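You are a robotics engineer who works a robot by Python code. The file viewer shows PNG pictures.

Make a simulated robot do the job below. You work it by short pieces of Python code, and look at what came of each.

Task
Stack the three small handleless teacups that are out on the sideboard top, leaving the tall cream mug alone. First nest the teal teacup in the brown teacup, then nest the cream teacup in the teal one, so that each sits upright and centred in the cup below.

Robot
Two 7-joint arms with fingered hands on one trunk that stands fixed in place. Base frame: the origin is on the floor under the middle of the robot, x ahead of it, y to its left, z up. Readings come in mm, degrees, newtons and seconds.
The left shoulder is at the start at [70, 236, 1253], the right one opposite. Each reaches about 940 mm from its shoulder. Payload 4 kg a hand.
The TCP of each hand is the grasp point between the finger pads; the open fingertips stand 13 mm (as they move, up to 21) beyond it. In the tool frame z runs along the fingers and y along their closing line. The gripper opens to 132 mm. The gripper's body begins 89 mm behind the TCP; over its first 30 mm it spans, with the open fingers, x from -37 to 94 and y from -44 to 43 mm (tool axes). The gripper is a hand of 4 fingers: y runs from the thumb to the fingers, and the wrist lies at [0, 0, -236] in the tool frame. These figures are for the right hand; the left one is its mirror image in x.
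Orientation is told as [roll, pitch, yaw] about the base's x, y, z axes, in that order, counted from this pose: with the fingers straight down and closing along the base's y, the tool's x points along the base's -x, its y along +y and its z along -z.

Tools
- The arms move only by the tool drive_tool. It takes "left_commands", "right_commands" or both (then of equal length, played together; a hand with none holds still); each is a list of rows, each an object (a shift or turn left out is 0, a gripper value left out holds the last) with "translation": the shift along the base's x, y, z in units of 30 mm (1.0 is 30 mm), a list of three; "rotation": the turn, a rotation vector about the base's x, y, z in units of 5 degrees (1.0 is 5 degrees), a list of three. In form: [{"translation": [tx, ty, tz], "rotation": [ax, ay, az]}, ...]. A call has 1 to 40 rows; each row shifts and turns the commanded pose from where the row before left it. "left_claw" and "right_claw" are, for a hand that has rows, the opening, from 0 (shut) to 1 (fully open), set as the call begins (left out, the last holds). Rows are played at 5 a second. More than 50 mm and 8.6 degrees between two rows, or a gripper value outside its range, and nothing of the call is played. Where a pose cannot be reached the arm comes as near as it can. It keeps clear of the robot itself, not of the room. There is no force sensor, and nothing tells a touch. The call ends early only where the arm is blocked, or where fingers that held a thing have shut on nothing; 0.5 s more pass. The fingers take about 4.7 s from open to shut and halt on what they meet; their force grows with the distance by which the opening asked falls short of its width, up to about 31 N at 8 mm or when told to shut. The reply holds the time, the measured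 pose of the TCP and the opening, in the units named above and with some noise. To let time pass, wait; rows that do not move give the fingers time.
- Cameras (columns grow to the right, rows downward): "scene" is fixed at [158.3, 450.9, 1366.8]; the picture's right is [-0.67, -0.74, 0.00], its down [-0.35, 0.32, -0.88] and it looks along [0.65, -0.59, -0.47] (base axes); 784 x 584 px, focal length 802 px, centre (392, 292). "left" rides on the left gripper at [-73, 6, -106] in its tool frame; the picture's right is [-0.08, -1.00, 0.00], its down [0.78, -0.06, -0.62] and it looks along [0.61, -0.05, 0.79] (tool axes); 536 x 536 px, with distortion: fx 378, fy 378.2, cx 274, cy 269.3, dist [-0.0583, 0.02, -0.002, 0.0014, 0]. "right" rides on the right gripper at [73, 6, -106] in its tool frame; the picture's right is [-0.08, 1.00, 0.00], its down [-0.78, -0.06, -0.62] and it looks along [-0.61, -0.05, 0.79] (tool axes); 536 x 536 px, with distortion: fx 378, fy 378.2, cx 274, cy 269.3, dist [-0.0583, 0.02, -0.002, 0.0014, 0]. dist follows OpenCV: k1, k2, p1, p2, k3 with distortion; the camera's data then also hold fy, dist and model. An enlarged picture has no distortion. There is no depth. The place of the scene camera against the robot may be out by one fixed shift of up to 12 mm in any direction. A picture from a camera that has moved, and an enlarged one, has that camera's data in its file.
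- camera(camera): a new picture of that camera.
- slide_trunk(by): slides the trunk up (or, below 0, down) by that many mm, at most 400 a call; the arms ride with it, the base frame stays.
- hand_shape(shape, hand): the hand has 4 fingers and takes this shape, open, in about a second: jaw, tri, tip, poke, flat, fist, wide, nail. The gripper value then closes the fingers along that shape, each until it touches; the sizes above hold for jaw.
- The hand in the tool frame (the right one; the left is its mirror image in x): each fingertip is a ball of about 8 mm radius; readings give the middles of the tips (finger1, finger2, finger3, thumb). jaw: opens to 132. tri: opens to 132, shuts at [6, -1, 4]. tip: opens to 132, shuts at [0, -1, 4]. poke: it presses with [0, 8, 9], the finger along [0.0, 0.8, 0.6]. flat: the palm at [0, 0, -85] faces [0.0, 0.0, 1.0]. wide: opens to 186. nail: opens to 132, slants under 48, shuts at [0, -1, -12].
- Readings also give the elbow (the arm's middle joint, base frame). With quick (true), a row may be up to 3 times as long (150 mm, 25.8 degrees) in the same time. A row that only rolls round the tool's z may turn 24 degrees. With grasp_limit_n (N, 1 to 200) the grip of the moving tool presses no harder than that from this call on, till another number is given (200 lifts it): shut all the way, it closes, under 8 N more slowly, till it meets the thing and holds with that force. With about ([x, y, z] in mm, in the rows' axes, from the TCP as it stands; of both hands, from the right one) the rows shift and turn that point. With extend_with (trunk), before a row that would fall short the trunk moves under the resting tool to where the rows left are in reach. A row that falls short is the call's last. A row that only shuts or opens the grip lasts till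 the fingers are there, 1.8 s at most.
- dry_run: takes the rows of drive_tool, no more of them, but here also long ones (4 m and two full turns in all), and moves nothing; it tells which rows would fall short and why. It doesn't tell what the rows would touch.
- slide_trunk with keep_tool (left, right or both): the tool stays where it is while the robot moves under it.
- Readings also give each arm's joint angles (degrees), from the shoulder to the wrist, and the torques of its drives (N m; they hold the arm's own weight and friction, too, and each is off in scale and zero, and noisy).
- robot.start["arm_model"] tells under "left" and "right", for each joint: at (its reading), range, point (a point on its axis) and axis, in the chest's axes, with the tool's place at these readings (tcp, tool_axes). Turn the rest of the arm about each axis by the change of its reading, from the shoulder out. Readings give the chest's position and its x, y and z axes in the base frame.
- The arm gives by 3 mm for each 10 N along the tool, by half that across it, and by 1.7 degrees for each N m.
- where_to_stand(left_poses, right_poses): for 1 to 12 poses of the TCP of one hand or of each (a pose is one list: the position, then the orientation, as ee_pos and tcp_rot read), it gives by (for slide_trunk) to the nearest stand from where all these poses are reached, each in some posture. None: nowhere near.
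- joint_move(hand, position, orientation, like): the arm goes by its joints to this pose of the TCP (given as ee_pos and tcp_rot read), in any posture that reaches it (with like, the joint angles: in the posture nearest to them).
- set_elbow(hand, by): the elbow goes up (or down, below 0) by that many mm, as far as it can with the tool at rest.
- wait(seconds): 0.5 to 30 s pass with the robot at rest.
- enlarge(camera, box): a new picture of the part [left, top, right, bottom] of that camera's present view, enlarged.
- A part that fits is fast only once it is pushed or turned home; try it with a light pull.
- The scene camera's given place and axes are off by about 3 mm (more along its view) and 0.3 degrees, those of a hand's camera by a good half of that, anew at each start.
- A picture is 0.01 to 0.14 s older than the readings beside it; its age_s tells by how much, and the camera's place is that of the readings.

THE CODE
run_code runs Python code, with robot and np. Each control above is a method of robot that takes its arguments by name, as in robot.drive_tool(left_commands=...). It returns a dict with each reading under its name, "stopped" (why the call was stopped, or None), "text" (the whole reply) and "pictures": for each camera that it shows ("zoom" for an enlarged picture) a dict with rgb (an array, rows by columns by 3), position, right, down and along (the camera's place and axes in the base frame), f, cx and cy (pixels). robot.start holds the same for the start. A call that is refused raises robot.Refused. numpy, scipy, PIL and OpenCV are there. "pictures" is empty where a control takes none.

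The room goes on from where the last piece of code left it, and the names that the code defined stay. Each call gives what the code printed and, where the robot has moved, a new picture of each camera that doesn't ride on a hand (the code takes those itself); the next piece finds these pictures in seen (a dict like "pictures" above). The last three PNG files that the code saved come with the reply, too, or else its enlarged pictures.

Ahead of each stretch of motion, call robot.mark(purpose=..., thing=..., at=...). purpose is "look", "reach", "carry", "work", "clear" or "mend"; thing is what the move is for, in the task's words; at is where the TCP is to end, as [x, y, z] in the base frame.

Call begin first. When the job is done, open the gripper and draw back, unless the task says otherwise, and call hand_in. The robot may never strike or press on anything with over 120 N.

Request:
begin()

```text
The code runs in /workdir/runs/start0.
clock: 0.0
left_ee_pos: [590.0, 237.2, 1169.3]
left_tcp_rot: [0.0, 0.1, 0.0]
left_width: 131.9
left_shape: jaw
left_fingertips: [[-22.7, 74.5, 5.1], [0.0, 74.5, 4.4], [23.5, 74.2, 5.3], [-0.6, -76.5, 4.0]]
left_joint angles: [134.8, 24.7, -127.9, 79.1, -83.7, 41.8, -137.0]
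left_joint torques: [21.49, -0.5, 4.31, -4.73, -0.2, 0.13, -0.11]
left_elbow: [316.4, 358.3, 1470.7]
right_ee_pos: [594.4, -194.7, 1157.7]
right_tcp_rot: [0.1, 0.1, 0.0]
right_width: 131.9
right_shape: jaw
right_fingertips: [[23.5, 73.8, 4.8], [0.0, 74.3, 4.7], [-24.0, 74.1, 5.8], [-0.2, -75.0, 3.2]]
right_joint angles: [131.3, 21.3, -123.4, 78.2, -83.7, 40.1, 47.7]
right_joint torques: [22.72, -2.2, 5.74, -3.53, 0.25, 0.06, 0.12]
right_elbow: [329.4, -336.8, 1457.5]
trunk travel left (down, up): [-732.0, 208.0]
chest position: [4.8, 0.6, 1252.5]
chest axes: [[1.0, 0.0, -0.0041], [0.0, 1.0, -0.0002], [0.0041, 0.0002, 1.0]]
at 0 s; pictures: scene
```

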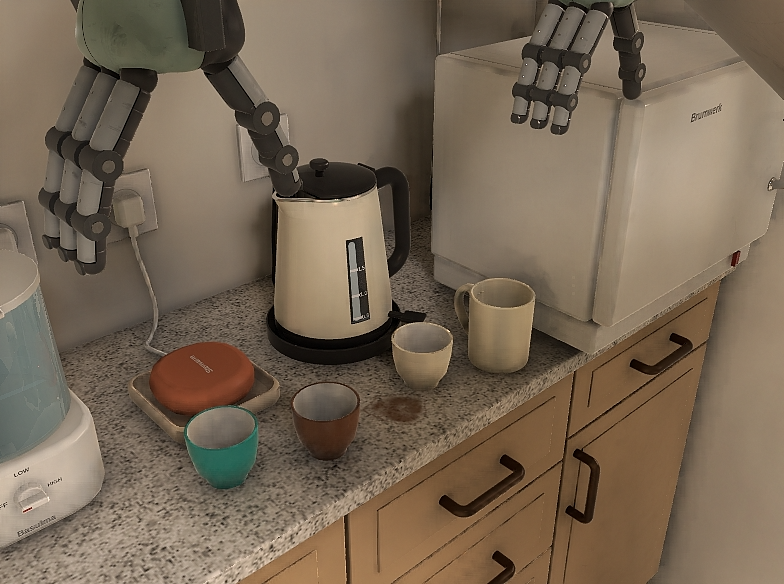

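```python
from PIL import Image
import json
print(robot.start.keys())
print(robot.start['arm_model'])
P={}
for c in ['scene','left','right']:
    r=robot.camera(camera=c)
    P[c]=r['pictures'][c]
    print({k:v for k,v in P[c].items() if k!='rgb'})
Image.fromarray(P['left']['rgb']).save('l.png')
Image.fromarray(P['right']['rgb']).save('r.png')
z=robot.enlarge(camera='scene',box=[160,250,560,520])['pictures']['zoom']
print({k:v for k,v in z.items() if k!='rgb'})
Image.fromarray(z['rgb']).save('z.png')
```

```text
dict_keys(['stopped', 'text', 'clock', 'left_ee_pos', 'left_tcp_rot', 'left_width', 'left_shape', 'left_fingertips', 'left_joint angles', 'left_joint torques', 'left_elbow', 'right_ee_pos', 'right_tcp_rot', 'right_width', 'right_shape', 'right_fingertips', 'right_joint angles', 'right_joint torques', 'right_elbow', 'trunk travel left (down, up)', 'chest position', 'chest axes', 'pictures', 'arm_model'])
{'left': {'at': [134.79, 24.66, -127.94, 79.08, -83.72, 41.79, -137.01], 'range': [[-66.0, 170.0], [-23.0, 147.0], [-147.0, 147.0], [2.0, 144.0], [-84.0, 84.0], [-115.0, 115.0], [-172.0, 172.0]], 'point': [[64.9, 162.1, 0.6], [64.9, 235.3, 0.6], [131.9, 278.8, 67.6], [309.0, 357.7, 217.6], [542.6, 199.8, 217.1], [578.6, 238.1, 158.8], [579.0, 238.1, 103.9]], 'axis': [[0.0, -1.0, -0.0002], [-0.7073, -0.0001, 0.7069], [-0.6424, -0.4172, -0.6429], [0.3765, 0.5589, -0.7389], [-0.5043, -0.5454, -0.6695], [-0.7313, 0.682, -0.0048], [-0.0064, 0.0002, 1.0]], 'slides': [False, False, False, False, False, False, False], 'tcp': [580.1, 238.0, -77.5], 'tool_axes': [[-1.0, 0.0002, -0.0064], [0.0002, 1.0, -0.0002], [0.0064, -0.0002, -1.0]]}, 'right': {'at': [131.32, 21.34, -123.37, 78.2, -83.71, 40.1, 47.65], 'range': [[-66.0, 170.0], [-23.0, 147.0], [-147.0, 147.0], [2.0, 144.0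], [-84.0, 84.0], [-115.0, 115.0], [-172.0, 172.0]], 'point': [[64.9, -162.5, 0.5], [64.9, -235.7, 0.5], [137.6, -273.6, 64.9], [325.6, -337.7, 208.5], [545.6, -161.4, 206.6], [583.4, -195.4, 146.8], [583.7, -195.4, 91.8]], 'axis': [[0.0, -1.0, -0.0002], [0.6633, 0.0001, -0.7484], [0.6971, -0.3639, 0.6178], [-0.4042, 0.5122, 0.7578], [0.5613, -0.5153, 0.6476], [0.6736, 0.7391, 0.0043], [0.0063, 0.0001, -1.0]], 'slides': [False, False, False, False, False, False, False], 'tcp': [584.9, -195.4, -89.5], 'tool_axes': [[-1.0, 0.0, -0.0063], [0.0, 1.0, 0.0001], [0.0063, 0.0001, -1.0]]}}
{'position': array([ 158.3,  450.9, 1366.8]), 'right': array([-0.6729, -0.7397,  0.    ]), 'down': array([-0.35  ,  0.3183, -0.881 ]), 'along': array([ 0.6517, -0.5928, -0.4731]), 'f': 802.3, 'cx': 392.0, 'cy': 292.0, 'age_s': 0.053}
{'position': array([ 663. ,  244.9, 1276.3]), 'right': array([ 7.68e-02, -9.97e-01, -9.00e-04]), 'down': array([-0.7846, -0.0611,  0.6169]), 'along': array([-0.6152, -0.0467, -0.787 ]), 'f': 378.0, 'cx': 274.0, 'cy': 269.3, 'fy': 378.2, 'dist': array([-0.0583,  0.02  , -0.002 ,  0.0014,  0.    ]), 'model': 'radial', 'age_s': 0.046}
{'position': array([ 521.1, -190.4, 1262. ]), 'right': array([ 0.0772,  0.997 , -0.0016]), 'down': array([ 0.786 , -0.0599,  0.6154]), 'along': array([ 0.6134, -0.0487, -0.7882]), 'f': 378.0, 'cx': 274.0, 'cy': 269.3, 'fy': 378.2, 'dist': array([-0.0583,  0.02  , -0.002 ,  0.0014,  0.    ]), 'model': 'radial', 'age_s': 0.019}
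{'position': array([ 158.3,  450.9, 1366.8]), 'right': array([-0.6729, -0.7397,  0.    ]), 'down': array([-0.35  ,  0.3183, -0.881 ]), 'along': array([ 0.6517, -0.5928, -0.4731]), 'f': 1572.4, 'cx': 454.7, 'cy': 109.7, 'age_s': 0.053}
at 0 s; pictures: l.png, r.png, z.png
```

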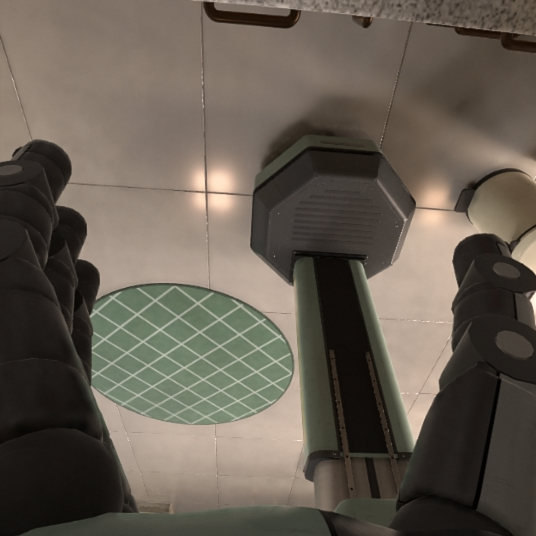

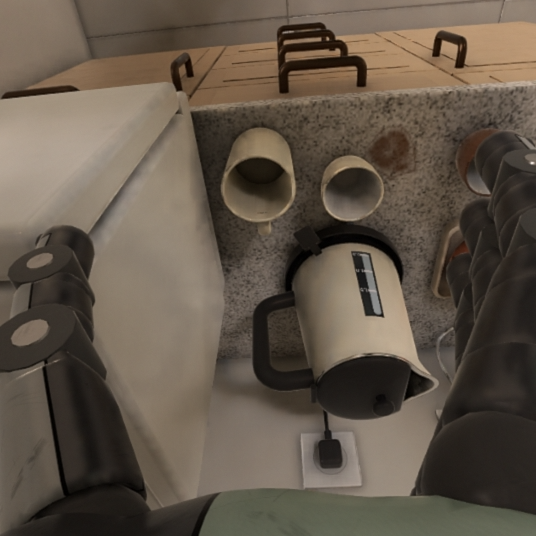

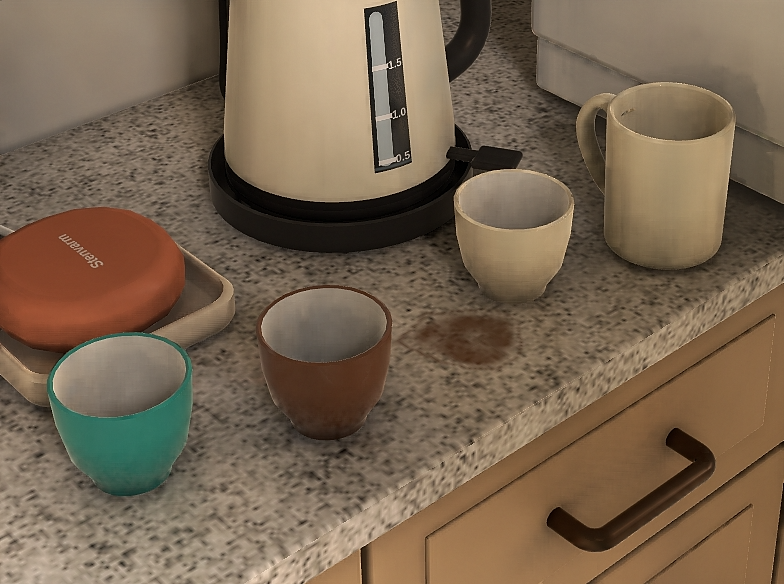

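```python
Z={}
for n,box in dict(teal=[165,390,285,500],brown=[270,365,390,475],cream=[365,305,485,405]).items():
    Z[n]=robot.enlarge(camera='scene',box=box)['pictures']['zoom']
    print(n,{k:v for k,v in Z[n].items() if k!='rgb'},Z[n]['rgb'].shape)
    Image.fromarray(Z[n]['rgb']).save(n+'.png')
```

```text
teal {'position': array([ 158.3,  450.9, 1366.8]), 'right': array([-0.6729, -0.7397,  0.    ]), 'down': array([-0.35  ,  0.3183, -0.881 ]), 'along': array([ 0.6517, -0.5928, -0.4731]), 'f': 4259.3, 'cx': 1278.6, 'cy': -520.3, 'age_s': 0.053} (584, 784, 3)
brown {'position': array([ 158.3,  450.9, 1366.8]), 'right': array([-0.6729, -0.7397,  0.    ]), 'down': array([-0.35  ,  0.3183, -0.881 ]), 'along': array([ 0.6517, -0.5928, -0.4731]), 'f': 4259.3, 'cx': 721.2, 'cy': -387.6, 'age_s': 0.053} (584, 784, 3)
cream {'position': array([ 158.3,  450.9, 1366.8]), 'right': array([-0.6729, -0.7397,  0.    ]), 'down': array([-0.35  ,  0.3183, -0.881 ]), 'along': array([ 0.6517, -0.5928, -0.4731]), 'f': 4685.2, 'cx': 199.3, 'cy': -75.9, 'age_s': 0.053} (584, 784, 3)
at 0 s; pictures: teal.png, brown.png, cream.png
```

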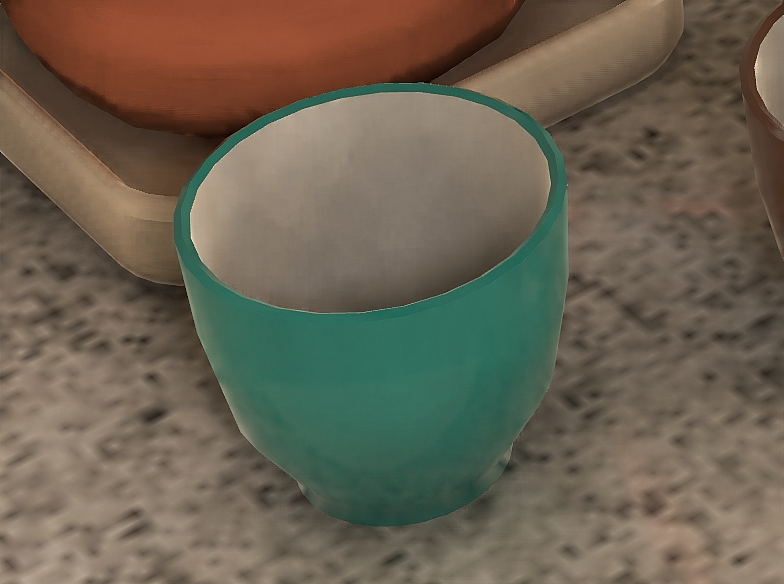

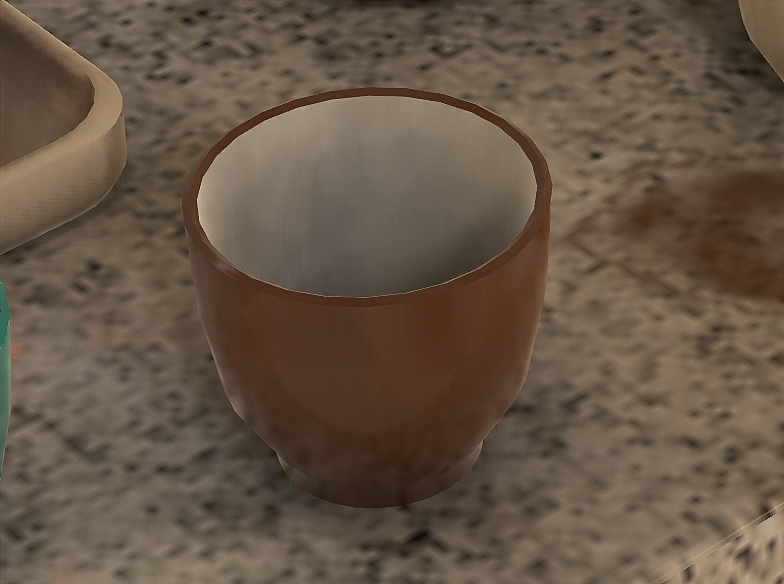

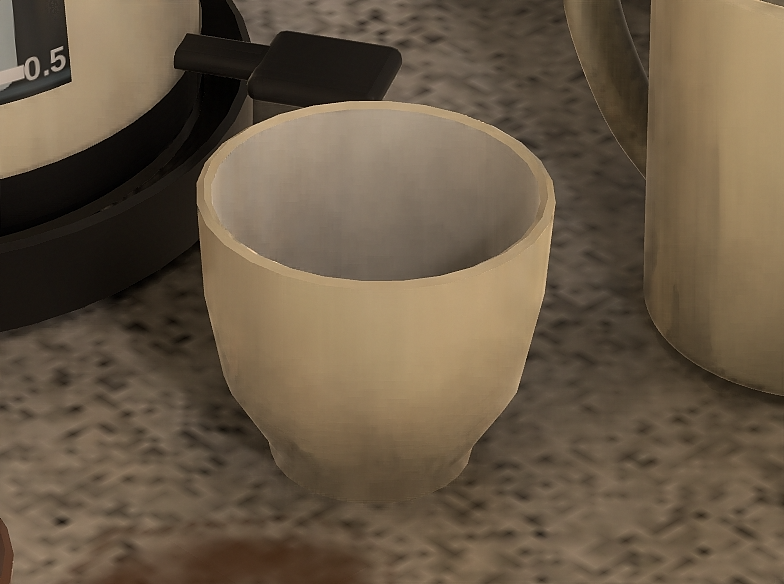

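```python
ZR={}
for n,box in dict(cream=[300,135,410,245],brown=[430,110,536,216],mug=[200,115,330,245]).items():
    ZR[n]=robot.enlarge(camera='right',box=box)['pictures']['zoom']
    print(n,{k:v for k,v in ZR[n].items() if k!='rgb'},ZR[n]['rgb'].shape)
    Image.fromarray(ZR[n]['rgb']).save('r'+n+'.png')
```

```text
cream {'position': array([ 521.1, -190.4, 1262. ]), 'right': array([ 0.0772,  0.997 , -0.0016]), 'down': array([ 0.786 , -0.0599,  0.6154]), 'along': array([ 0.6134, -0.0487, -0.7882]), 'f': 1818.6, 'cx': -125.3, 'cy': 652.5, 'age_s': 0.019} (536, 536, 3)
brown {'position': array([ 521.1, -190.4, 1262. ]), 'right': array([ 0.0772,  0.997 , -0.0016]), 'down': array([ 0.786 , -0.0599,  0.6154]), 'along': array([ 0.6134, -0.0487, -0.7882]), 'f': 1815.8, 'cx': -755.8, 'cy': 788.5, 'age_s': 0.019} (536, 536, 3)
mug {'position': array([ 521.1, -190.4, 1262. ]), 'right': array([ 0.0772,  0.997 , -0.0016]), 'down': array([ 0.786 , -0.0599,  0.6154]), 'along': array([ 0.6134, -0.0487, -0.7882]), 'f': 1542.4, 'cx': 305.6, 'cy': 635.1, 'age_s': 0.019} (536, 536, 3)
at 0 s; pictures: rcream.png, rbrown.png, rmug.png
```

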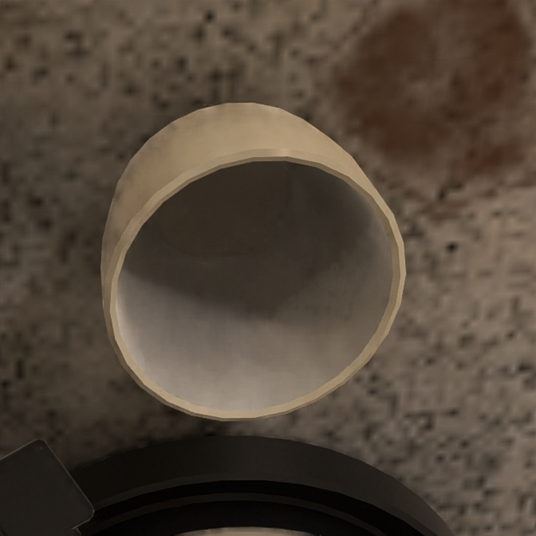

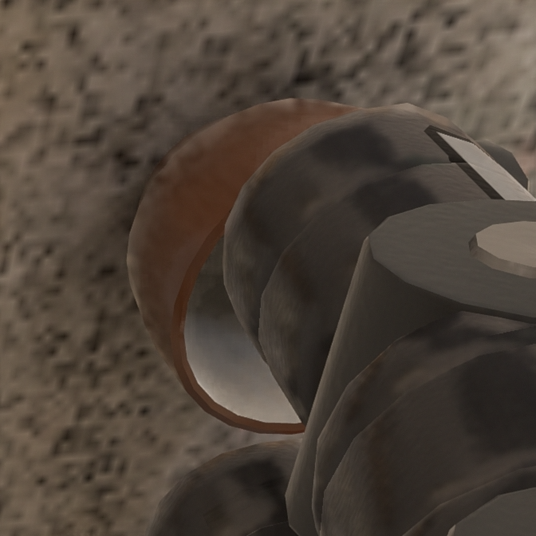

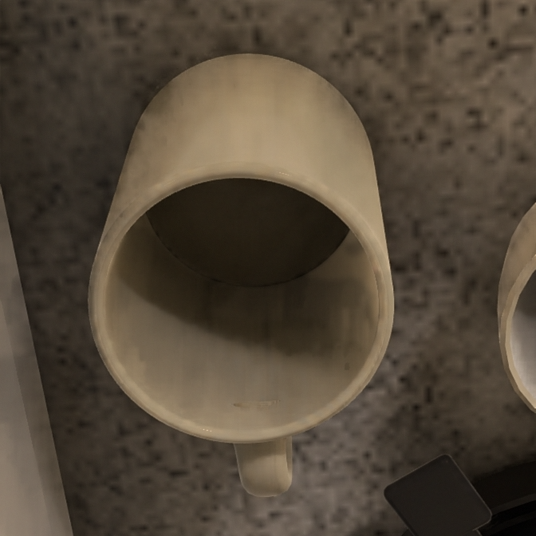

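```python
from scipy.optimize import least_squares
import cv2
def ray(p,uv):
    uv=np.atleast_2d(np.array(uv,float))
    if 'dist' in p and p.get('dist') is not None:
        K=np.array([[p['f'],0,p['cx']],[0,p.get('fy',p['f']),p['cy']],[0,0,1]])
        n=cv2.undistortPoints(uv.reshape(-1,1,2),K,np.array(p['dist'])).reshape(-1,2)
    else:
        n=np.c_[(uv[:,0]-p['cx'])/p['f'],(uv[:,1]-p['cy'])/p['f']]
    d=n[:,:1]*p['right']+n[:,1:]*p['down']+p['along']
    return d/np.linalg.norm(d,axis=1,keepdims=True)
def onz(p,uv,z):
    d=ray(p,uv); t=(z-p['position'][2])/d[:,2]
    return p['position']+d*t[:,None]
def proj(p,X):
    X=np.atleast_2d(X)-p['position']
    c=np.c_[X@p['right'],X@p['down'],X@p['along']]
    x=c[:,0]/c[:,2];y=c[:,1]/c[:,2]
    if 'dist' in p and p.get('dist') is not None:
        k1,k2,p1,p2,k3=p['dist'];r2=x*x+y*y
        rad=1+k1*r2+k2*r2**2+k3*r2**3
        x,y=x*rad+2*p1*x*y+p2*(r2+2*x*x),y*rad+p1*(r2+2*y*y)+2*p2*x*y
    return np.c_[p['f']*x+p['cx'],p.get('fy',p['f'])*y+p['cy']]
def circ(p,uv,z):
    X=onz(p,uv,z)[:,:2]
    r=least_squares(lambda q:np.linalg.norm(X-q[:2],axis=1)-q[2],[*X.mean(0),35])
    return r.x,np.std(r.fun)
def tri(ps,uvs):
    A=np.zeros((3,3));b=np.zeros(3)
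    for p,uv in zip(ps,uvs):
        d=ray(p,uv)[0];M=np.eye(3)-np.outer(d,d);A+=M;b+=M@p['position']
    X=np.linalg.solve(A,b)
    return X,[np.linalg.norm(np.cross(X-p['position'],ray(p,uv)[0])) for p,uv in zip(ps,uvs)]
rim=dict(teal=[(174,222),(183,190),(226,139),(297,101),(390,83),(450,86),(520,111),(552,138),(567,175),(561,210),(528,255),(470,293),(400,314),(335,321),(270,315),(215,295),(183,258)],
brown=[(182,203),(193,168),(233,127),(300,98),(375,87),(450,96),(510,122),(540,152),(552,187),(541,225),(500,266),(440,294),(360,306),(290,298),(228,274),(193,240)],
cream=[(197,190),(209,160),(250,127),(310,106),(370,101),(440,108),(500,130),(540,162),(555,198),(546,230),(505,263),(440,284),(380,289),(310,280),(250,257),(208,222)])
rrim=dict(cream=[(104,300),(113,251),(146,202),(200,163),(270,148),(330,160),(378,195),(402,245),(405,280),(388,330),(340,382),(280,413),(230,421),(170,408),(125,372),(108,335)],
brown=[(175,338),(179,295),(200,253),(186,385),(220,419),(270,433),(300,432)])
for z in [860,880,890,900,910,920,940]:
    print(z)
    for n in rim: print('  ',n,circ(Z[n],rim[n],z), circ(ZR[n],rrim[n],z) if n in rrim else '')
```

```text
860
   teal (array([758.37530413, 139.75831223,  36.84392764]), np.float64(0.22289834770348102)) 
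   brown (array([722.24400193,  33.86155021,  36.88968964]), np.float64(0.10843963119252265)) (array([707.9914281 ,  47.83920535,  35.86661231]), np.float64(0.17000677276464354))
   cream (array([ 745.29912167, -132.58638759,   36.91662163]), np.float64(0.23046146265143108)) (array([ 729.95897039, -115.30623002,   36.20423593]), np.float64(0.2812168059254653))
880
   teal (array([734.69435291, 152.03698973,  35.3899447 ]), np.float64(0.21410204353207987)) 
   brown (array([699.98891109,  50.3192633 ,  35.43390078]), np.float64(0.10416024558902573)) (array([698.6933471 ,  35.98650857,  34.08220373]), np.float64(0.16154872436838003))
   cream (array([ 722.13419974, -109.56008974,   35.45976995]), np.float64(0.22136669301244952)) (array([ 719.56797684, -119.04223848,   34.40303016]), np.float64(0.26722592005850626))
890
   teal (array([722.85387729, 158.17632848,  34.66295324]), np.float64(0.2097038914463993)) 
   brown (array([688.86136567,  58.54811985,  34.70600635]), np.float64(0.10202055278728271)) (array([694.04430658,  30.0601602 ,  33.18999947]), np.float64(0.157319700170273))
   cream (array([710.55173878, -98.04694081,  34.73134411]), np.float64(0.21681930819297734)) (array([ 714.37248006, -120.9102427 ,   33.50242728]), np.float64(0.2602304771250279))
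900
   teal (array([711.01340168, 164.31566722,  33.93596177]), np.float64(0.20530573936066104)) 
   brown (array([677.73382025,  66.7769764 ,  33.97811192]), np.float64(0.0998808599855124)) (array([689.3952661 ,  24.13381177,  32.29779515]), np.float64(0.15309067597213993))
   cream (array([698.96927782, -86.53379189,  34.00291827]), np.float64(0.2122719233735014)) (array([ 709.17698329, -122.77824693,   32.60182439]), np.float64(0.2532350341915837))
910
   teal (array([699.17292606, 170.45500597,  33.2089703 ]), np.float64(0.20090758727494812)) 
   brown (array([666.60627482,  75.00583294,  33.25021749]), np.float64(0.09774116718377351)) (array([684.74622559,  18.2074634 ,  31.40559088]), np.float64(0.14886165177401067))
   cream (array([687.38681685, -75.02064296,  33.27449243]), np.float64(0.20772453855399906)) (array([ 703.98148651, -124.64625116,   31.70122151]), np.float64(0.24623959125810257))
920
   teal (array([687.33245045, 176.59434472,  32.48197883]), np.float64(0.1965094351892536)) 
   brown (array([655.4787294 ,  83.23468949,  32.52232307]), np.float64(0.09560147438203141)) (array([680.09718508,  12.28111502,  30.51338661]), np.float64(0.14463262757588163))
   cream (array([675.80435589, -63.50749403,  32.54606659]), np.float64(0.20317715373451006)) (array([ 698.78598974, -126.51425539,   30.80061862]), np.float64(0.23924414832463656))
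940
   teal (array([663.65149922, 188.87302222,  31.02799589]), np.float64(0.18771313101785714)) 
   brown (array([633.22363856,  99.69240258,  31.06653421]), np.float64(0.091322088778551)) (array([6.70799104e+02, 4.28418334e-01, 2.87289781e+01]), np.float64(0.13617457917962886))
   cream (array([652.63943396, -40.48119618,  31.0892149 ]), np.float64(0.1940823840955388)) (array([ 688.39499618, -130.25026385,   28.99941286]), np.float64(0.22525326245770866))
at 0 s; pictures: none, as the robot has not moved
```

```python
from scipy.spatial.transform import Rotation as Rot
from PIL import ImageDraw
R0=np.diag([-1.,1,-1])
def Rtool(rpy): return Rot.from_euler('xyz',rpy,degrees=True).as_matrix()@R0
def tips(r,h): return np.array(r[h+'_ee_pos'])+np.array(r[h+'_fingertips'])@Rtool(r[h+'_tcp_rot']).T
S=robot.start
def drawballs(p,X,rad=8,name='o.png'):
    im=Image.fromarray(p['rgb']);d=ImageDraw.Draw(im)
    for x in X:
        u=proj(p,x)[0];rr=rad*p['f']/((x-p['position'])@p['along'])
        d.ellipse([u[0]-rr,u[1]-rr,u[0]+rr,u[1]+rr],outline=(255,0,0))
        print(name,u,rr)
    im.save(name)
F={}
for n,box,h in [('lf',[20,200,140,290],'left'),('lt',[230,130,350,220],'left'),('rf',[490,40,660,160],'right')]:
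    F[n]=robot.enlarge(camera='scene',box=box)['pictures']['zoom']
    drawballs(F[n],tips(S,h),name=n+'.png')
```

```text
lf.png [191.68854596 324.71807758] 87.76657538906174
lf.png [291.44176934 398.38975132] 90.6597116850626
lf.png [408.78401998 495.8555859 ] 93.66343953928332
lf.png [1693.78434519  -30.16549037] 75.84676221962653
lt.png [-1170.91145404   778.91807758] 87.76657538906174
lt.png [-1071.15823066   852.58975132] 90.6597116850626
lt.png [-953.81598002  950.0555859 ] 93.66343953928332
lt.png [331.18434519 424.03450963] 75.84676221962653
rf.png [306.39843035 456.72408366] 41.75016857294271
rf.png [207.98828568 430.15652071] 40.88567175506013
rf.png [113.478071   409.34328258] 39.98553048485368
rf.png [639.01724568 289.3616799 ] 36.45210713852098
at 0 s; pictures: lf.png, lt.png, rf.png
```

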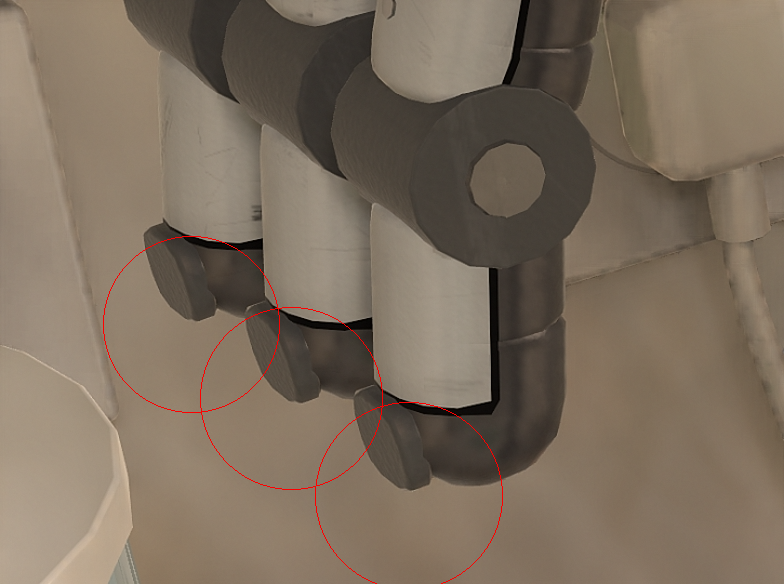

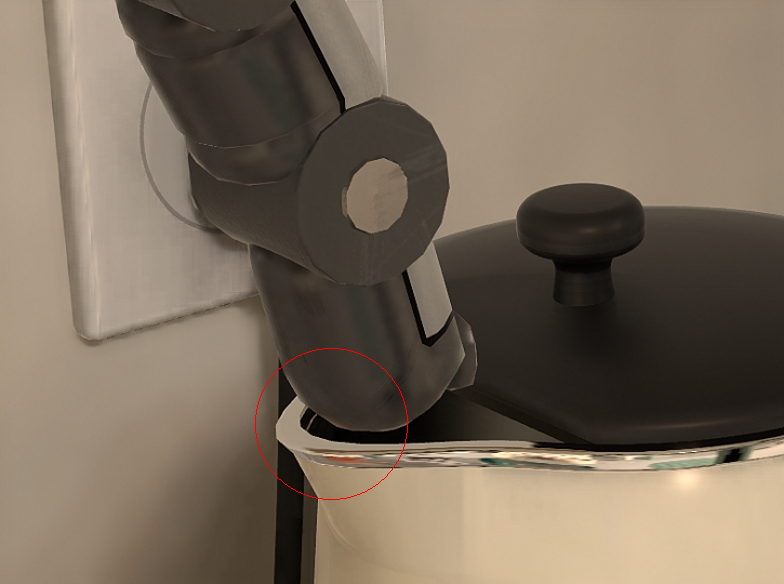

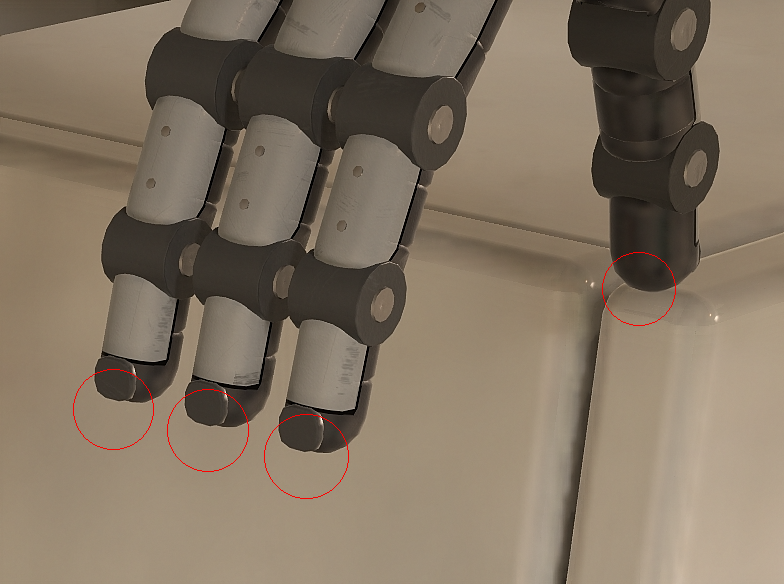

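```python
def shifted(p,s,w=np.zeros(3)):
    q=dict(p);q['position']=p['position']+s
    R=Rot.from_rotvec(np.radians(w)).as_matrix()
    for k in ['right','down','along']: q[k]=R@p[k]
    return q
obs=[('lf',tips(S,'left')[2],(470,392)),('lt',tips(S,'left')[3],(365,350)),('rf',tips(S,'right')[0],(322,410)),('rf',tips(S,'right')[1],(226,385)),('rf',tips(S,'right')[2],(137,362)),('rf',tips(S,'right')[3],(654,250))]
names=['teal','brown','cream']
def res(q):
    s=q[:3];w=q[3:6];sr=q[6:9];wr=q[9:12];z=q[12];r=q[13];C=q[14:].reshape(3,2)
    e=[s/7,w/0.2,sr/1.2,wr/0.12]
    for n,X,uv in obs:
        p=shifted(F[n],s,w);e.append((proj(p,X)[0]-uv)*((X-p['position'])@p['along'])/p['f']/0.8)
    for i,n in enumerate(names):
        e.append((np.linalg.norm(onz(shifted(Z[n],s,w),rim[n],z)[:,:2]-C[i],axis=1)-r)/0.7)
        if n in rrim: e.append((np.linalg.norm(onz(shifted(ZR[n],sr,wr),rrim[n],z)[:,:2]-C[i],axis=1)-r)/0.7)
    return np.concatenate(e)
o=least_squares(res,np.r_[np.zeros(12),870,35,740,150,705,42,725,-117])
np.set_printoptions(precision=2,suppress=True,linewidth=150)
q=o.x;print(q[:6],q[6:12],q[12:14],q[14:],o.cost);print(np.sqrt(np.diag(np.linalg.inv(o.jac.T@o.jac))))
SS,SW=q[:3],q[3:6];ZRIM=q[12];RR=q[13];C={n:q[14:].reshape(3,2)[i] for i,n in enumerate(names)}
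def sc(p): return shifted(p,SS,SW)
# silhouette profile
sil=dict(brown=[(186,240),(198,310),(215,365),(234,410),(276,452),(283,470),(549,260),(540,320),(528,370),(516,402),(483,440),(478,460)],
cream=[(204,295),(218,360),(232,395),(268,440),(275,465),(545,295),(528,355),(516,393),(472,447),(467,465)])
for n in sil:
    p=sc(Z[n])
    for uv in sil[n]:
        d=ray(p,uv)[0];t=((C[n]-p['position'][:2])@d[:2])/(d[:2]@d[:2]);X=p['position']+t*d
        print(n,uv,X[2].round(1),np.linalg.norm(X[:2]-C[n]).round(1))
foot=dict(brown=[(283,470),(300,487),(335,503),(375,508),(420,502),(455,486),(476,464)],teal=[(303,496),(330,517),(380,527),(430,520),(475,500),(505,470)])
for n in foot:
    for z in [795,800,805,810]: print(n,z,circ(sc(Z[n]),foot[n],z),C[n])
```

```text
[-1.34  6.89 -4.91  0.07  0.2   0.  ] [ 1.07  0.53  0.55  0.05 -0.1   0.01] [861.58  36.14] [ 744.65  152.75  709.17   48.72  731.43 -114.49] 8.392936197368531
[2.29 1.06 1.61 0.09 0.14 0.14 0.98 1.14 0.99 0.11 0.1  0.11 1.5  0.15 1.55 1.05 1.37 1.03 1.44 1.26]
brown (186, 240) 854.0 36.0
brown (198, 310) 836.6 34.6
brown (215, 365) 822.5 32.0
brown (234, 410) 810.6 28.9
brown (276, 452) 798.7 21.0
brown (283, 470) 793.8 19.8
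brown (549, 260) 843.8 35.5
brown (540, 320) 828.8 33.4
brown (528, 370) 816.2 30.7
brown (516, 402) 808.0 28.1
brown (483, 440) 798.4 21.2
brown (478, 460) 793.2 20.0
cream (204, 295) 836.6 35.0
cream (218, 360) 820.5 32.1
cream (232, 395) 811.8 29.2
cream (268, 440) 800.4 21.6
cream (275, 465) 794.0 20.0
cream (545, 295) 838.7 34.9
cream (528, 355) 823.8 31.9
cream (516, 393) 814.2 29.8
cream (472, 447) 800.0 21.1
cream (467, 465) 795.4 20.2
brown 795 (array([713.57,  44.89,  21.55]), np.float64(0.11439673254386987)) [709.17  48.72]
brown 800 (array([708.66,  48.53,  21.36]), np.float64(0.11338774589760475)) [709.17  48.72]
brown 805 (array([703.76,  52.17,  21.17]), np.float64(0.11237875925131961)) [709.17  48.72]
brown 810 (array([698.85,  55.82,  20.98]), np.float64(0.11136977260506423)) [709.17  48.72]
teal 795 (array([749.57, 150.17,  21.5 ]), np.float64(0.07319331201487866)) [744.65 152.75]
teal 800 (array([744.35, 152.88,  21.32]), np.float64(0.0725477422264945)) [744.65 152.75]
teal 805 (array([739.12, 155.59,  21.13]), np.float64(0.07190217243812734)) [744.65 152.75]
teal 810 (array([733.89, 158.31,  20.94]), np.float64(0.07125660264972762)) [744.65 152.75]
at 0 s; pictures: none, as the robot has not moved
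```

```python
ps=sc(P['scene']);pz=sc(z) if isinstance(z,dict) else None
ZZ=robot.enlarge(camera='scene',box=[160,250,560,520])['pictures']['zoom'];pz=sc(ZZ)
pr=shifted(P['right'],q[6:9],q[9:12])
mugr=[(89,310),(105,240),(160,185),(240,164),(320,185),(378,245),(394,310),(375,375),(320,425),(240,443),(160,422),(108,370)]
mugs=[(607,108),(630,88),(670,82),(715,92),(735,115),(715,138),(675,143),(630,133)]
for zz in [880,885,890,895,900]: print(zz,circ(shifted(ZR['mug'],q[6:9],q[9:12]),mugr,zz),circ(pz,mugs,zz))
print('lever',tri([pz,pr],[(497,156),(307,238)]))
print('knob',tri([ps,pr],[(319,163),(384,408)]))
print('spout',tri([ps,pr],[(273,195),(438,384)]))
print('fridge corner',tri([ps,pr],[(630,100),(172,86)]))
base=[(286,285),(292,258),(320,234),(350,224),(380,232),(400,258)]
for zz in [815,820,825]: print('kbase',zz,circ(pr,base,zz))
print('tray',onz(pz,[(232,290),(222,305),(45,378),(180,245)],820))
print('humid',onz(ps,[(103,480),(85,508),(0,548)],800))
print('edge',onz(ps,[(240,575),(590,352)],800))
print('fridge base',onz(ps,[(435,280),(590,352)],800))
K=robot.enlarge(camera='right',box=[240,150,420,330])['pictures']['zoom']
K2=robot.enlarge(camera='scene',box=[350,270,500,380])['pictures']['zoom']
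print(robot.where_to_stand(left_poses=[[745,153,857,0,0,0],[709,49,950,0,0,0],[709,49,885,0,0,0]],right_poses=[[731,-114,857,0,0,30],[709,49,980,0,0,30],[709,49,915,0,0,30]])['text'])
```

```text
880 (array([ 709. , -221.9,   41.2]), np.float64(0.21461739205259708)) (array([ 719.47, -243.37,   41.02]), np.float64(0.5262377341885988))
885 (array([ 706.56, -221.48,   40.67]), np.float64(0.21181231475406434)) (array([ 713.63, -236.1 ,   40.6 ]), np.float64(0.5207775817125353))
890 (array([ 704.12, -221.07,   40.13]), np.float64(0.20900723745554192)) (array([ 707.8 , -228.82,   40.17]), np.float64(0.5153174292364168))
895 (array([ 701.67, -220.65,   39.59]), np.float64(0.20620216015701234)) (array([ 701.96, -221.55,   39.75]), np.float64(0.5098572767603787))
900 (array([ 699.23, -220.23,   39.05]), np.float64(0.20339708285848188)) (array([ 696.12, -214.27,   39.32]), np.float64(0.5043971242842654))
lever (array([ 802.  , -167.7 ,  840.95]), [np.float64(0.04115432509254875), np.float64(0.041154325092778624)])
knob (array([ 898.87,  -99.35, 1037.41]), [np.float64(0.912920785693382), np.float64(0.9129207856939133)])
spout (array([ 900.03,  -32.05, 1012.2 ]), [np.float64(2.51806361054091), np.float64(2.5180636105408944)])
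fridge corner (array([ 549.27, -211.78, 1163.09]), [np.float64(9.418031440967965), np.float64(9.418031440967944)])
kbase 815 (array([ 891.41, -112.18,   87.82]), np.float64(2.010587510321949))
kbase 820 (array([ 887.29, -113.04,   86.84]), np.float64(1.9881254381547047))
kbase 825 (array([ 883.16, -113.91,   85.86]), np.float64(1.9656633659874918))
tray [[818.68  34.52 820.  ]
 [810.04  47.76 820.  ]
 [818.63 159.42 820.  ]
 [880.55  30.3  820.  ]]
humid [[823.29 251.27 800.  ]
 [796.78 282.01 800.  ]
 [799.43 362.17 800.  ]]
edge [[ 623.36  215.32  800.  ]
 [ 631.71 -321.35  800.  ]]
fridge base [[ 908.62 -315.    800.  ]
 [ 631.71 -321.35  800.  ]]
by: None
at 0 s; pictures: scene, 015_zoom.png, 016_zoom.png, 017_zoom.png
```

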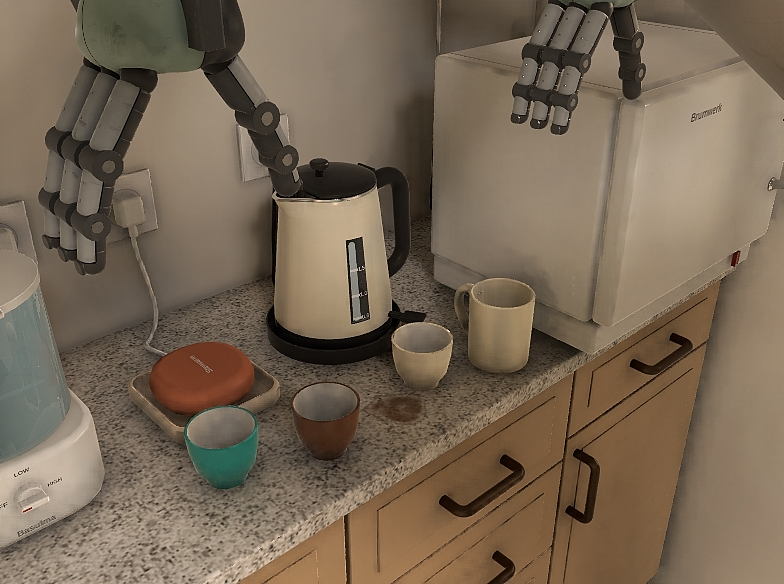

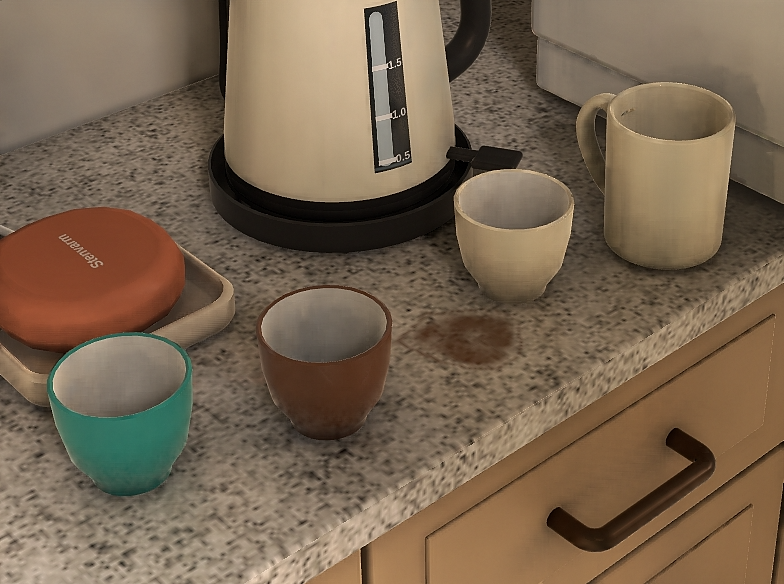

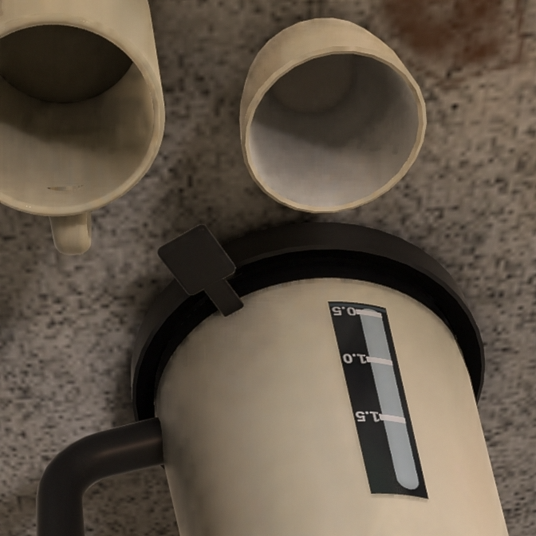

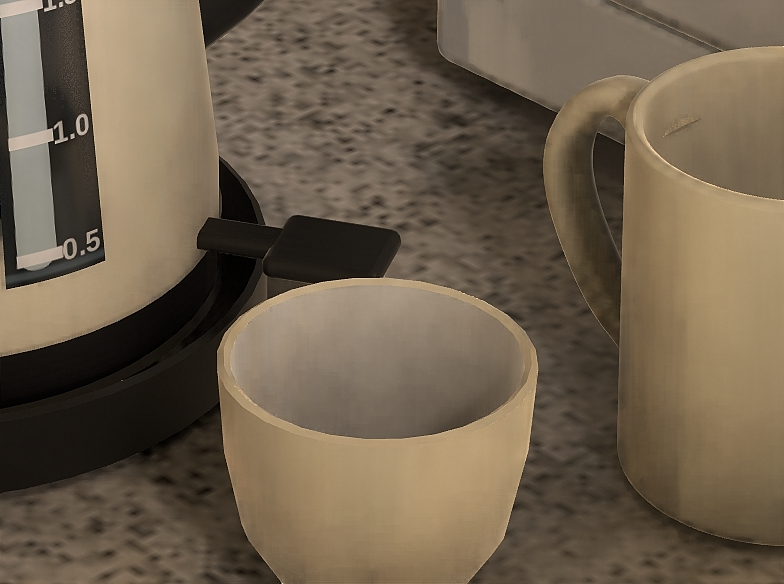

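```python
for h,poses in dict(left=[[745,153,857,0,0,0],[745,153,857,0,-10,0],[745,153,857,0,-20,0],[709,49,885,0,0,0],[709,49,885,0,-10,0],[709,49,885,0,-20,0]],right=[[731,-114,857,0,0,30],[731,-114,857,0,-10,30],[731,-114,857,0,-20,30],[709,49,915,0,0,30],[709,49,915,0,-10,30],[709,49,915,0,-20,30]]).items():
    for p in poses:
        print(h,p,robot.where_to_stand(**{h+'_poses':[p]})['text'])
AM=S['arm_model']
def fk(h,ang,chest=None,axes=None):
    m=AM[h];chest=np.array(S['chest position'] if chest is None else chest);A=np.array(S['chest axes'] if axes is None else axes).T
    R=np.eye(3);t=np.zeros(3);pts=[]
    for i in range(7):
        p=np.array(m['point'][i]);a=np.array(m['axis'][i]);a=a/np.linalg.norm(a)
        pts.append(R@p+t)
        Ri=Rot.from_rotvec(a*np.radians(ang[i]-m['at'][i])).as_matrix()
        t=R@(p-Ri@p)+t;R=R@Ri
    return chest+A@(R@np.array(m['tcp'])+t),A@R@np.array(m['tool_axes']).T,chest+np.array(pts)@A.T
def ik(h,pos,Rt,dz=0,x0=None):
    m=AM[h];rg=np.array(m['range']);x0=np.array(m['at'] if x0 is None else x0)
    ch=np.array(S['chest position'])+[0,0,dz]
    def f(a):
        p,R,_=fk(h,a,ch);return np.r_[p-pos,Rot.from_matrix(R@Rt.T).as_rotvec()*400,(a-x0)*0.005]
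    o=least_squares(f,np.clip(x0,rg[:,0]+.01,rg[:,1]-.01),bounds=(rg[:,0],rg[:,1]))
    return o.x,np.linalg.norm(o.fun[:6]),fk(h,o.x,ch)[2]
for h,p,yaw in [('left',[745,153,857],0),('left',[709,49,885],0),('right',[731,-114,857],25),('right',[709,49,915],25)]:
    for pit in [0,-5,-10,-15,-20,-30]:
        print(h,p,pit,[round(ik(h,np.array(p),Rtool([0,pit,yaw]),dz)[1],1) for dz in [0,-50,-100,-150,-200]])
```

```text
left [745, 153, 857, 0, 0, 0] by: None
left [745, 153, 857, 0, -10, 0] by: -100.0
left [745, 153, 857, 0, -20, 0] by: -100.0
left [709, 49, 885, 0, 0, 0] by: -100.0
left [709, 49, 885, 0, -10, 0] by: -100.0
left [709, 49, 885, 0, -20, 0] by: -100.0
right [731, -114, 857, 0, 0, 30] by: None
right [731, -114, 857, 0, -10, 30] by: -100.0
right [731, -114, 857, 0, -20, 30] by: -100.0
right [709, 49, 915, 0, 0, 30] by: None
right [709, 49, 915, 0, -10, 30] by: -100.0
right [709, 49, 915, 0, -20, 30] by: -100.0
left [745, 153, 857] 0 [np.float64(21.4), np.float64(17.7), np.float64(17.3), np.float64(20.2), np.float64(26.5)]
left [745, 153, 857] -5 [np.float64(1.2), np.float64(0.0), np.float64(0.0), np.float64(0.0), np.float64(4.7)]
left [745, 153, 857] -10 [np.float64(0.0), np.float64(0.0), np.float64(0.0), np.float64(0.0), np.float64(0.0)]
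left [745, 153, 857] -15 [np.float64(0.0), np.float64(0.0), np.float64(0.0), np.float64(0.0), np.float64(0.0)]
left [745, 153, 857] -20 [np.float64(0.0), np.float64(0.0), np.float64(0.0), np.float64(0.0), np.float64(0.0)]
left [745, 153, 857] -30 [np.float64(0.0), np.float64(0.0), np.float64(0.0), np.float64(0.0), np.float64(0.0)]
left [709, 49, 885] 0 [np.float64(7.5), np.float64(5.0), np.float64(5.8), np.float64(9.9), np.float64(17.4)]
left [709, 49, 885] -5 [np.float64(0.0), np.float64(0.0), np.float64(0.0), np.float64(0.0), np.float64(0.0)]
left [709, 49, 885] -10 [np.float64(0.0), np.float64(0.0), np.float64(0.0), np.float64(0.0), np.float64(0.0)]
left [709, 49, 885] -15 [np.float64(0.0), np.float64(0.0), np.float64(0.0), np.float64(0.0), np.float64(0.0)]
left [709, 49, 885] -20 [np.float64(0.0), np.float64(0.0), np.float64(0.0), np.float64(0.0), np.float64(0.0)]
left [709, 49, 885] -30 [np.float64(0.0), np.float64(0.0), np.float64(0.0), np.float64(0.0), np.float64(0.0)]
right [731, -114, 857] 0 [np.float64(15.1), np.float64(11.1), np.float64(10.5), np.float64(13.3), np.float64(19.4)]
right [731, -114, 857] -5 [np.float64(0.0), np.float64(0.0), np.float64(0.0), np.float64(0.0), np.float64(0.0)]
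right [731, -114, 857] -10 [np.float64(0.0), np.float64(0.0), np.float64(0.0), np.float64(0.0), np.float64(0.0)]
right [731, -114, 857] -15 [np.float64(0.0), np.float64(0.0), np.float64(0.0), np.float64(0.0), np.float64(0.0)]
right [731, -114, 857] -20 [np.float64(0.0), np.float64(0.0), np.float64(0.0), np.float64(0.0), np.float64(0.0)]
right [731, -114, 857] -30 [np.float64(0.0), np.float64(0.0), np.float64(0.0), np.float64(0.0), np.float64(0.0)]
right [709, 49, 915] 0 [np.float64(31.0), np.float64(29.5), np.float64(31.0), np.float64(35.6), np.float64(43.1)]
right [709, 49, 915] -5 [np.float64(9.9), np.float64(8.0), np.float64(9.2), np.float64(13.5), np.float64(20.9)]
right [709, 49, 915] -10 [np.float64(0.0), np.float64(0.0), np.float64(0.0), np.float64(0.0), np.float64(0.0)]
right [709, 49, 915] -15 [np.float64(0.0), np.float64(0.0), np.float64(0.0), np.float64(0.0), np.float64(0.0)]
right [709, 49, 915] -20 [np.float64(0.0), np.float64(0.0), np.float64(0.0), np.float64(0.0), np.float64(0.0)]
right [709, 49, 915] -30 [np.float64(0.0), np.float64(0.0), np.float64(0.0), np.float64(0.0), np.float64(0.0)]
at 0 s; pictures: scene
```

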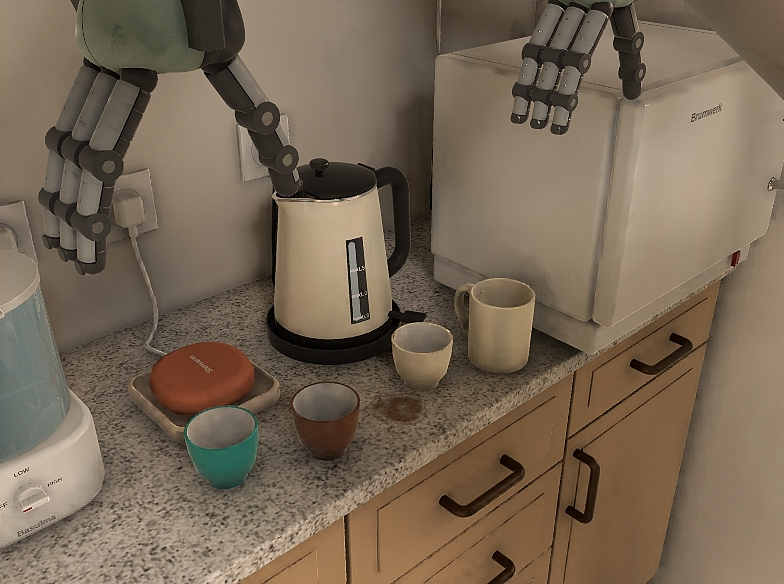

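```python
silb=[(182,203),(186,240),(192,275),(198,310),(215,365),(234,410),(255,433),(276,452),(283,470),(300,487),(335,503),(375,508),(420,502),(455,486),(478,460),(483,440),(500,422),(516,402),(528,370),(540,320),(549,260),(552,190)]
sb=np.array(silb,float);sd=np.concatenate([np.linspace(sb[i],sb[i+1],10) for i in range(len(sb)-1)])
hs=np.arange(0,62,2.);prof=np.array([np.linalg.norm(onz(sc(Z['brown']),sd,800+h)[:,:2]-C['brown'],axis=1).min() for h in hs])
print(np.c_[hs,prof].T)
for wall in [2.3,2.8,3.3]:
    for off in np.arange(5,50,.5):
        hh=hs[hs+off<=61.6]
        if np.all(np.interp(hh,hs,prof)<=np.interp(hh+off,hs,prof)-wall): print(wall,off);break
def pose(r,h): return np.array(r[h+'_ee_pos'],float),Rtool(r[h+'_tcp_rot'])
def rows_from(Ps,Rs):
    return [dict(translation=((Ps[i+1]-Ps[i])/30).tolist(),rotation=(np.degrees(Rot.from_matrix(Rs[i+1]@Rs[i].T).as_rotvec())/5).tolist()) for i in range(len(Ps)-1)]
from math import comb
def bez(ctrl,R_a,R_b,n,rot_end=1.0,rot_start=0.0):
    ctrl=np.array(ctrl,float);k=len(ctrl)-1
    t=np.linspace(0,1,400);B=sum(comb(k,i)*(t**i*(1-t)**(k-i))[:,None]*ctrl[i] for i in range(k+1))
    s=np.r_[0,np.cumsum(np.linalg.norm(np.diff(B,axis=0),axis=1))];s=s/s[-1] if s[-1]>1e-9 else t
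    u=np.linspace(0,1,n+1);e=0.75*(u*u*(3-2*u))+0.25*u
    Ps=np.c_[[np.interp(e,s,B[:,j]) for j in range(3)]].T
    rv=Rot.from_matrix(R_b@R_a.T).as_rotvec()
    Rs=[Rot.from_rotvec(rv*np.clip((x-rot_start)/(rot_end-rot_start),0,1)).as_matrix()@R_a for x in e]
    return rows_from(Ps,Rs),Ps
RL=Rtool([0,-10,0]);RRt=Rtool([0,-12,25])
p0,Ra=pose(S,'left')
pre=np.array([742.5,153,915])
rw,Ps=bez([p0,[690,175,1080],[742.5,153,1000],pre],Ra,RL,16,0.8)
rest=rows_from([pre,np.array([742.5,153,862]),np.array([742.5,153,945]),np.array([707,49,945]),np.array([707,49,885])],[RL]*5)
print(robot.dry_run(left_commands=rw+rest)['text'])
p0r,Rar=pose(S,'right')
prer=np.array([729,-115.5,925])
rwr,Psr=bez([p0r,[660,-135,1090],[729,-115.5,1010],prer],Rar,RRt,16,0.8)
rest=rows_from([prer,np.array([729,-115.5,862]),np.array([729,-115.5,975]),np.array([707,48,975]),np.array([707,48,910])],[RRt]*5)
print(robot.dry_run(right_commands=rwr+rest)['text'])
```

```text
[[ 0.    2.    4.    6.    8.   10.   12.   14.   16.   18.   20.   22.   24.   26.   28.   30.   32.   34.   36.   38.   40.   42.   44.   46.
  48.   50.   52.   54.   56.   58.   60.  ]
 [20.78 21.36 21.96 22.8  23.86 25.1  26.38 27.66 28.87 29.98 30.7  31.23 31.75 32.28 32.72 33.1  33.46 33.82 34.18 34.46 34.73 35.   35.15 35.31
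  35.47 35.63 35.78 35.94 36.06 36.11 36.17]]
2.3 26.0
2.8 30.0
3.3 32.0
every row is in reach
left fingertips at the last pose, as now bent (base frame): [[729.0, 124.0, 885.0], [706.0, 124.0, 881.0], [683.0, 124.0, 877.0], [706.0, -26.0, 882.0]]
every row is in reach
right fingertips at the last pose, as now bent (base frame): [[655.0, 106.0, 901.0], [675.0, 115.0, 906.0], [695.0, 125.0, 911.0], [738.0, -20.0, 907.0]]
at 0 s; pictures: scene
```

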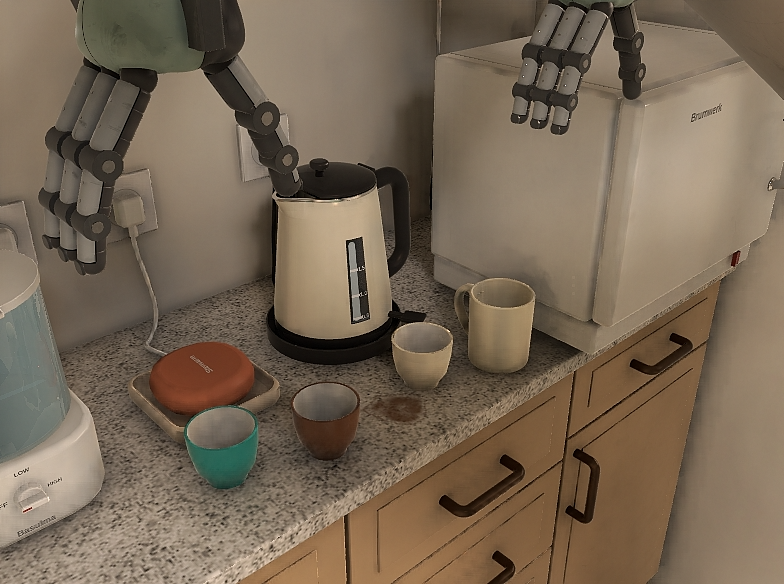

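```python
def show(r,h):
    print(r['stopped'],r['clock'],r[h+'_ee_pos'],r[h+'_tcp_rot'],r[h+'_width'],r[h+'_fingertips'],r[h+'_joint angles'],r[h+'_joint torques'],r[h+'_elbow'],r['chest position'],sep='\n');print(tips(r,h))
def ring(c,z,r,n=60):
    a=np.linspace(0,2*np.pi,n);return np.c_[c[0]+r*np.cos(a),c[1]+r*np.sin(a),np.full(n,z)]
def overlay(p,rings,name,k=1):
    im=Image.fromarray(p['rgb']);im=im.resize((im.width*k,im.height*k),Image.LANCZOS);d=ImageDraw.Draw(im)
    for X in rings:
        for u in (proj(p,X)+.5)*k-.5: d.ellipse([u[0]-1,u[1]-1,u[0]+1,u[1]+1],fill=(255,0,0))
    im.save(name)
robot.mark(purpose='reach',thing='teal teacup',at=[742.5,153,863])
r=robot.drive_tool(left_commands=rw,left_claw=0.74)
cmdL=pre.copy()
show(r,'left')
L1=robot.camera(camera='left')['pictures']['left']
overlay(L1,[ring(C[n],ZRIM,RR) for n in names],'l.png',2)
```

```text
None
4.5
[739.0, 154.5, 916.0]
[0.1, -10.0, 0.0]
96.9
[[-22.5, 55.5, 5.3], [-0.1, 56.2, 6.1], [22.5, 55.6, 6.2], [-0.4, -57.8, 2.8]]
[99.7, 7.4, -127.2, 48.4, -60.1, 23.3, -132.5]
[27.64, 0.47, 3.55, -4.47, 0.09, -0.02, -0.02]
[414.9, 255.6, 1292.4]
[5.3, 0.2, 1252.8]
[[762.06 210.01 914.78]
 [740.14 210.71 910.11]
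 [717.9  210.11 906.08]
 [739.9   96.7  913.21]]
at 4 s; pictures: scene, l.png
```

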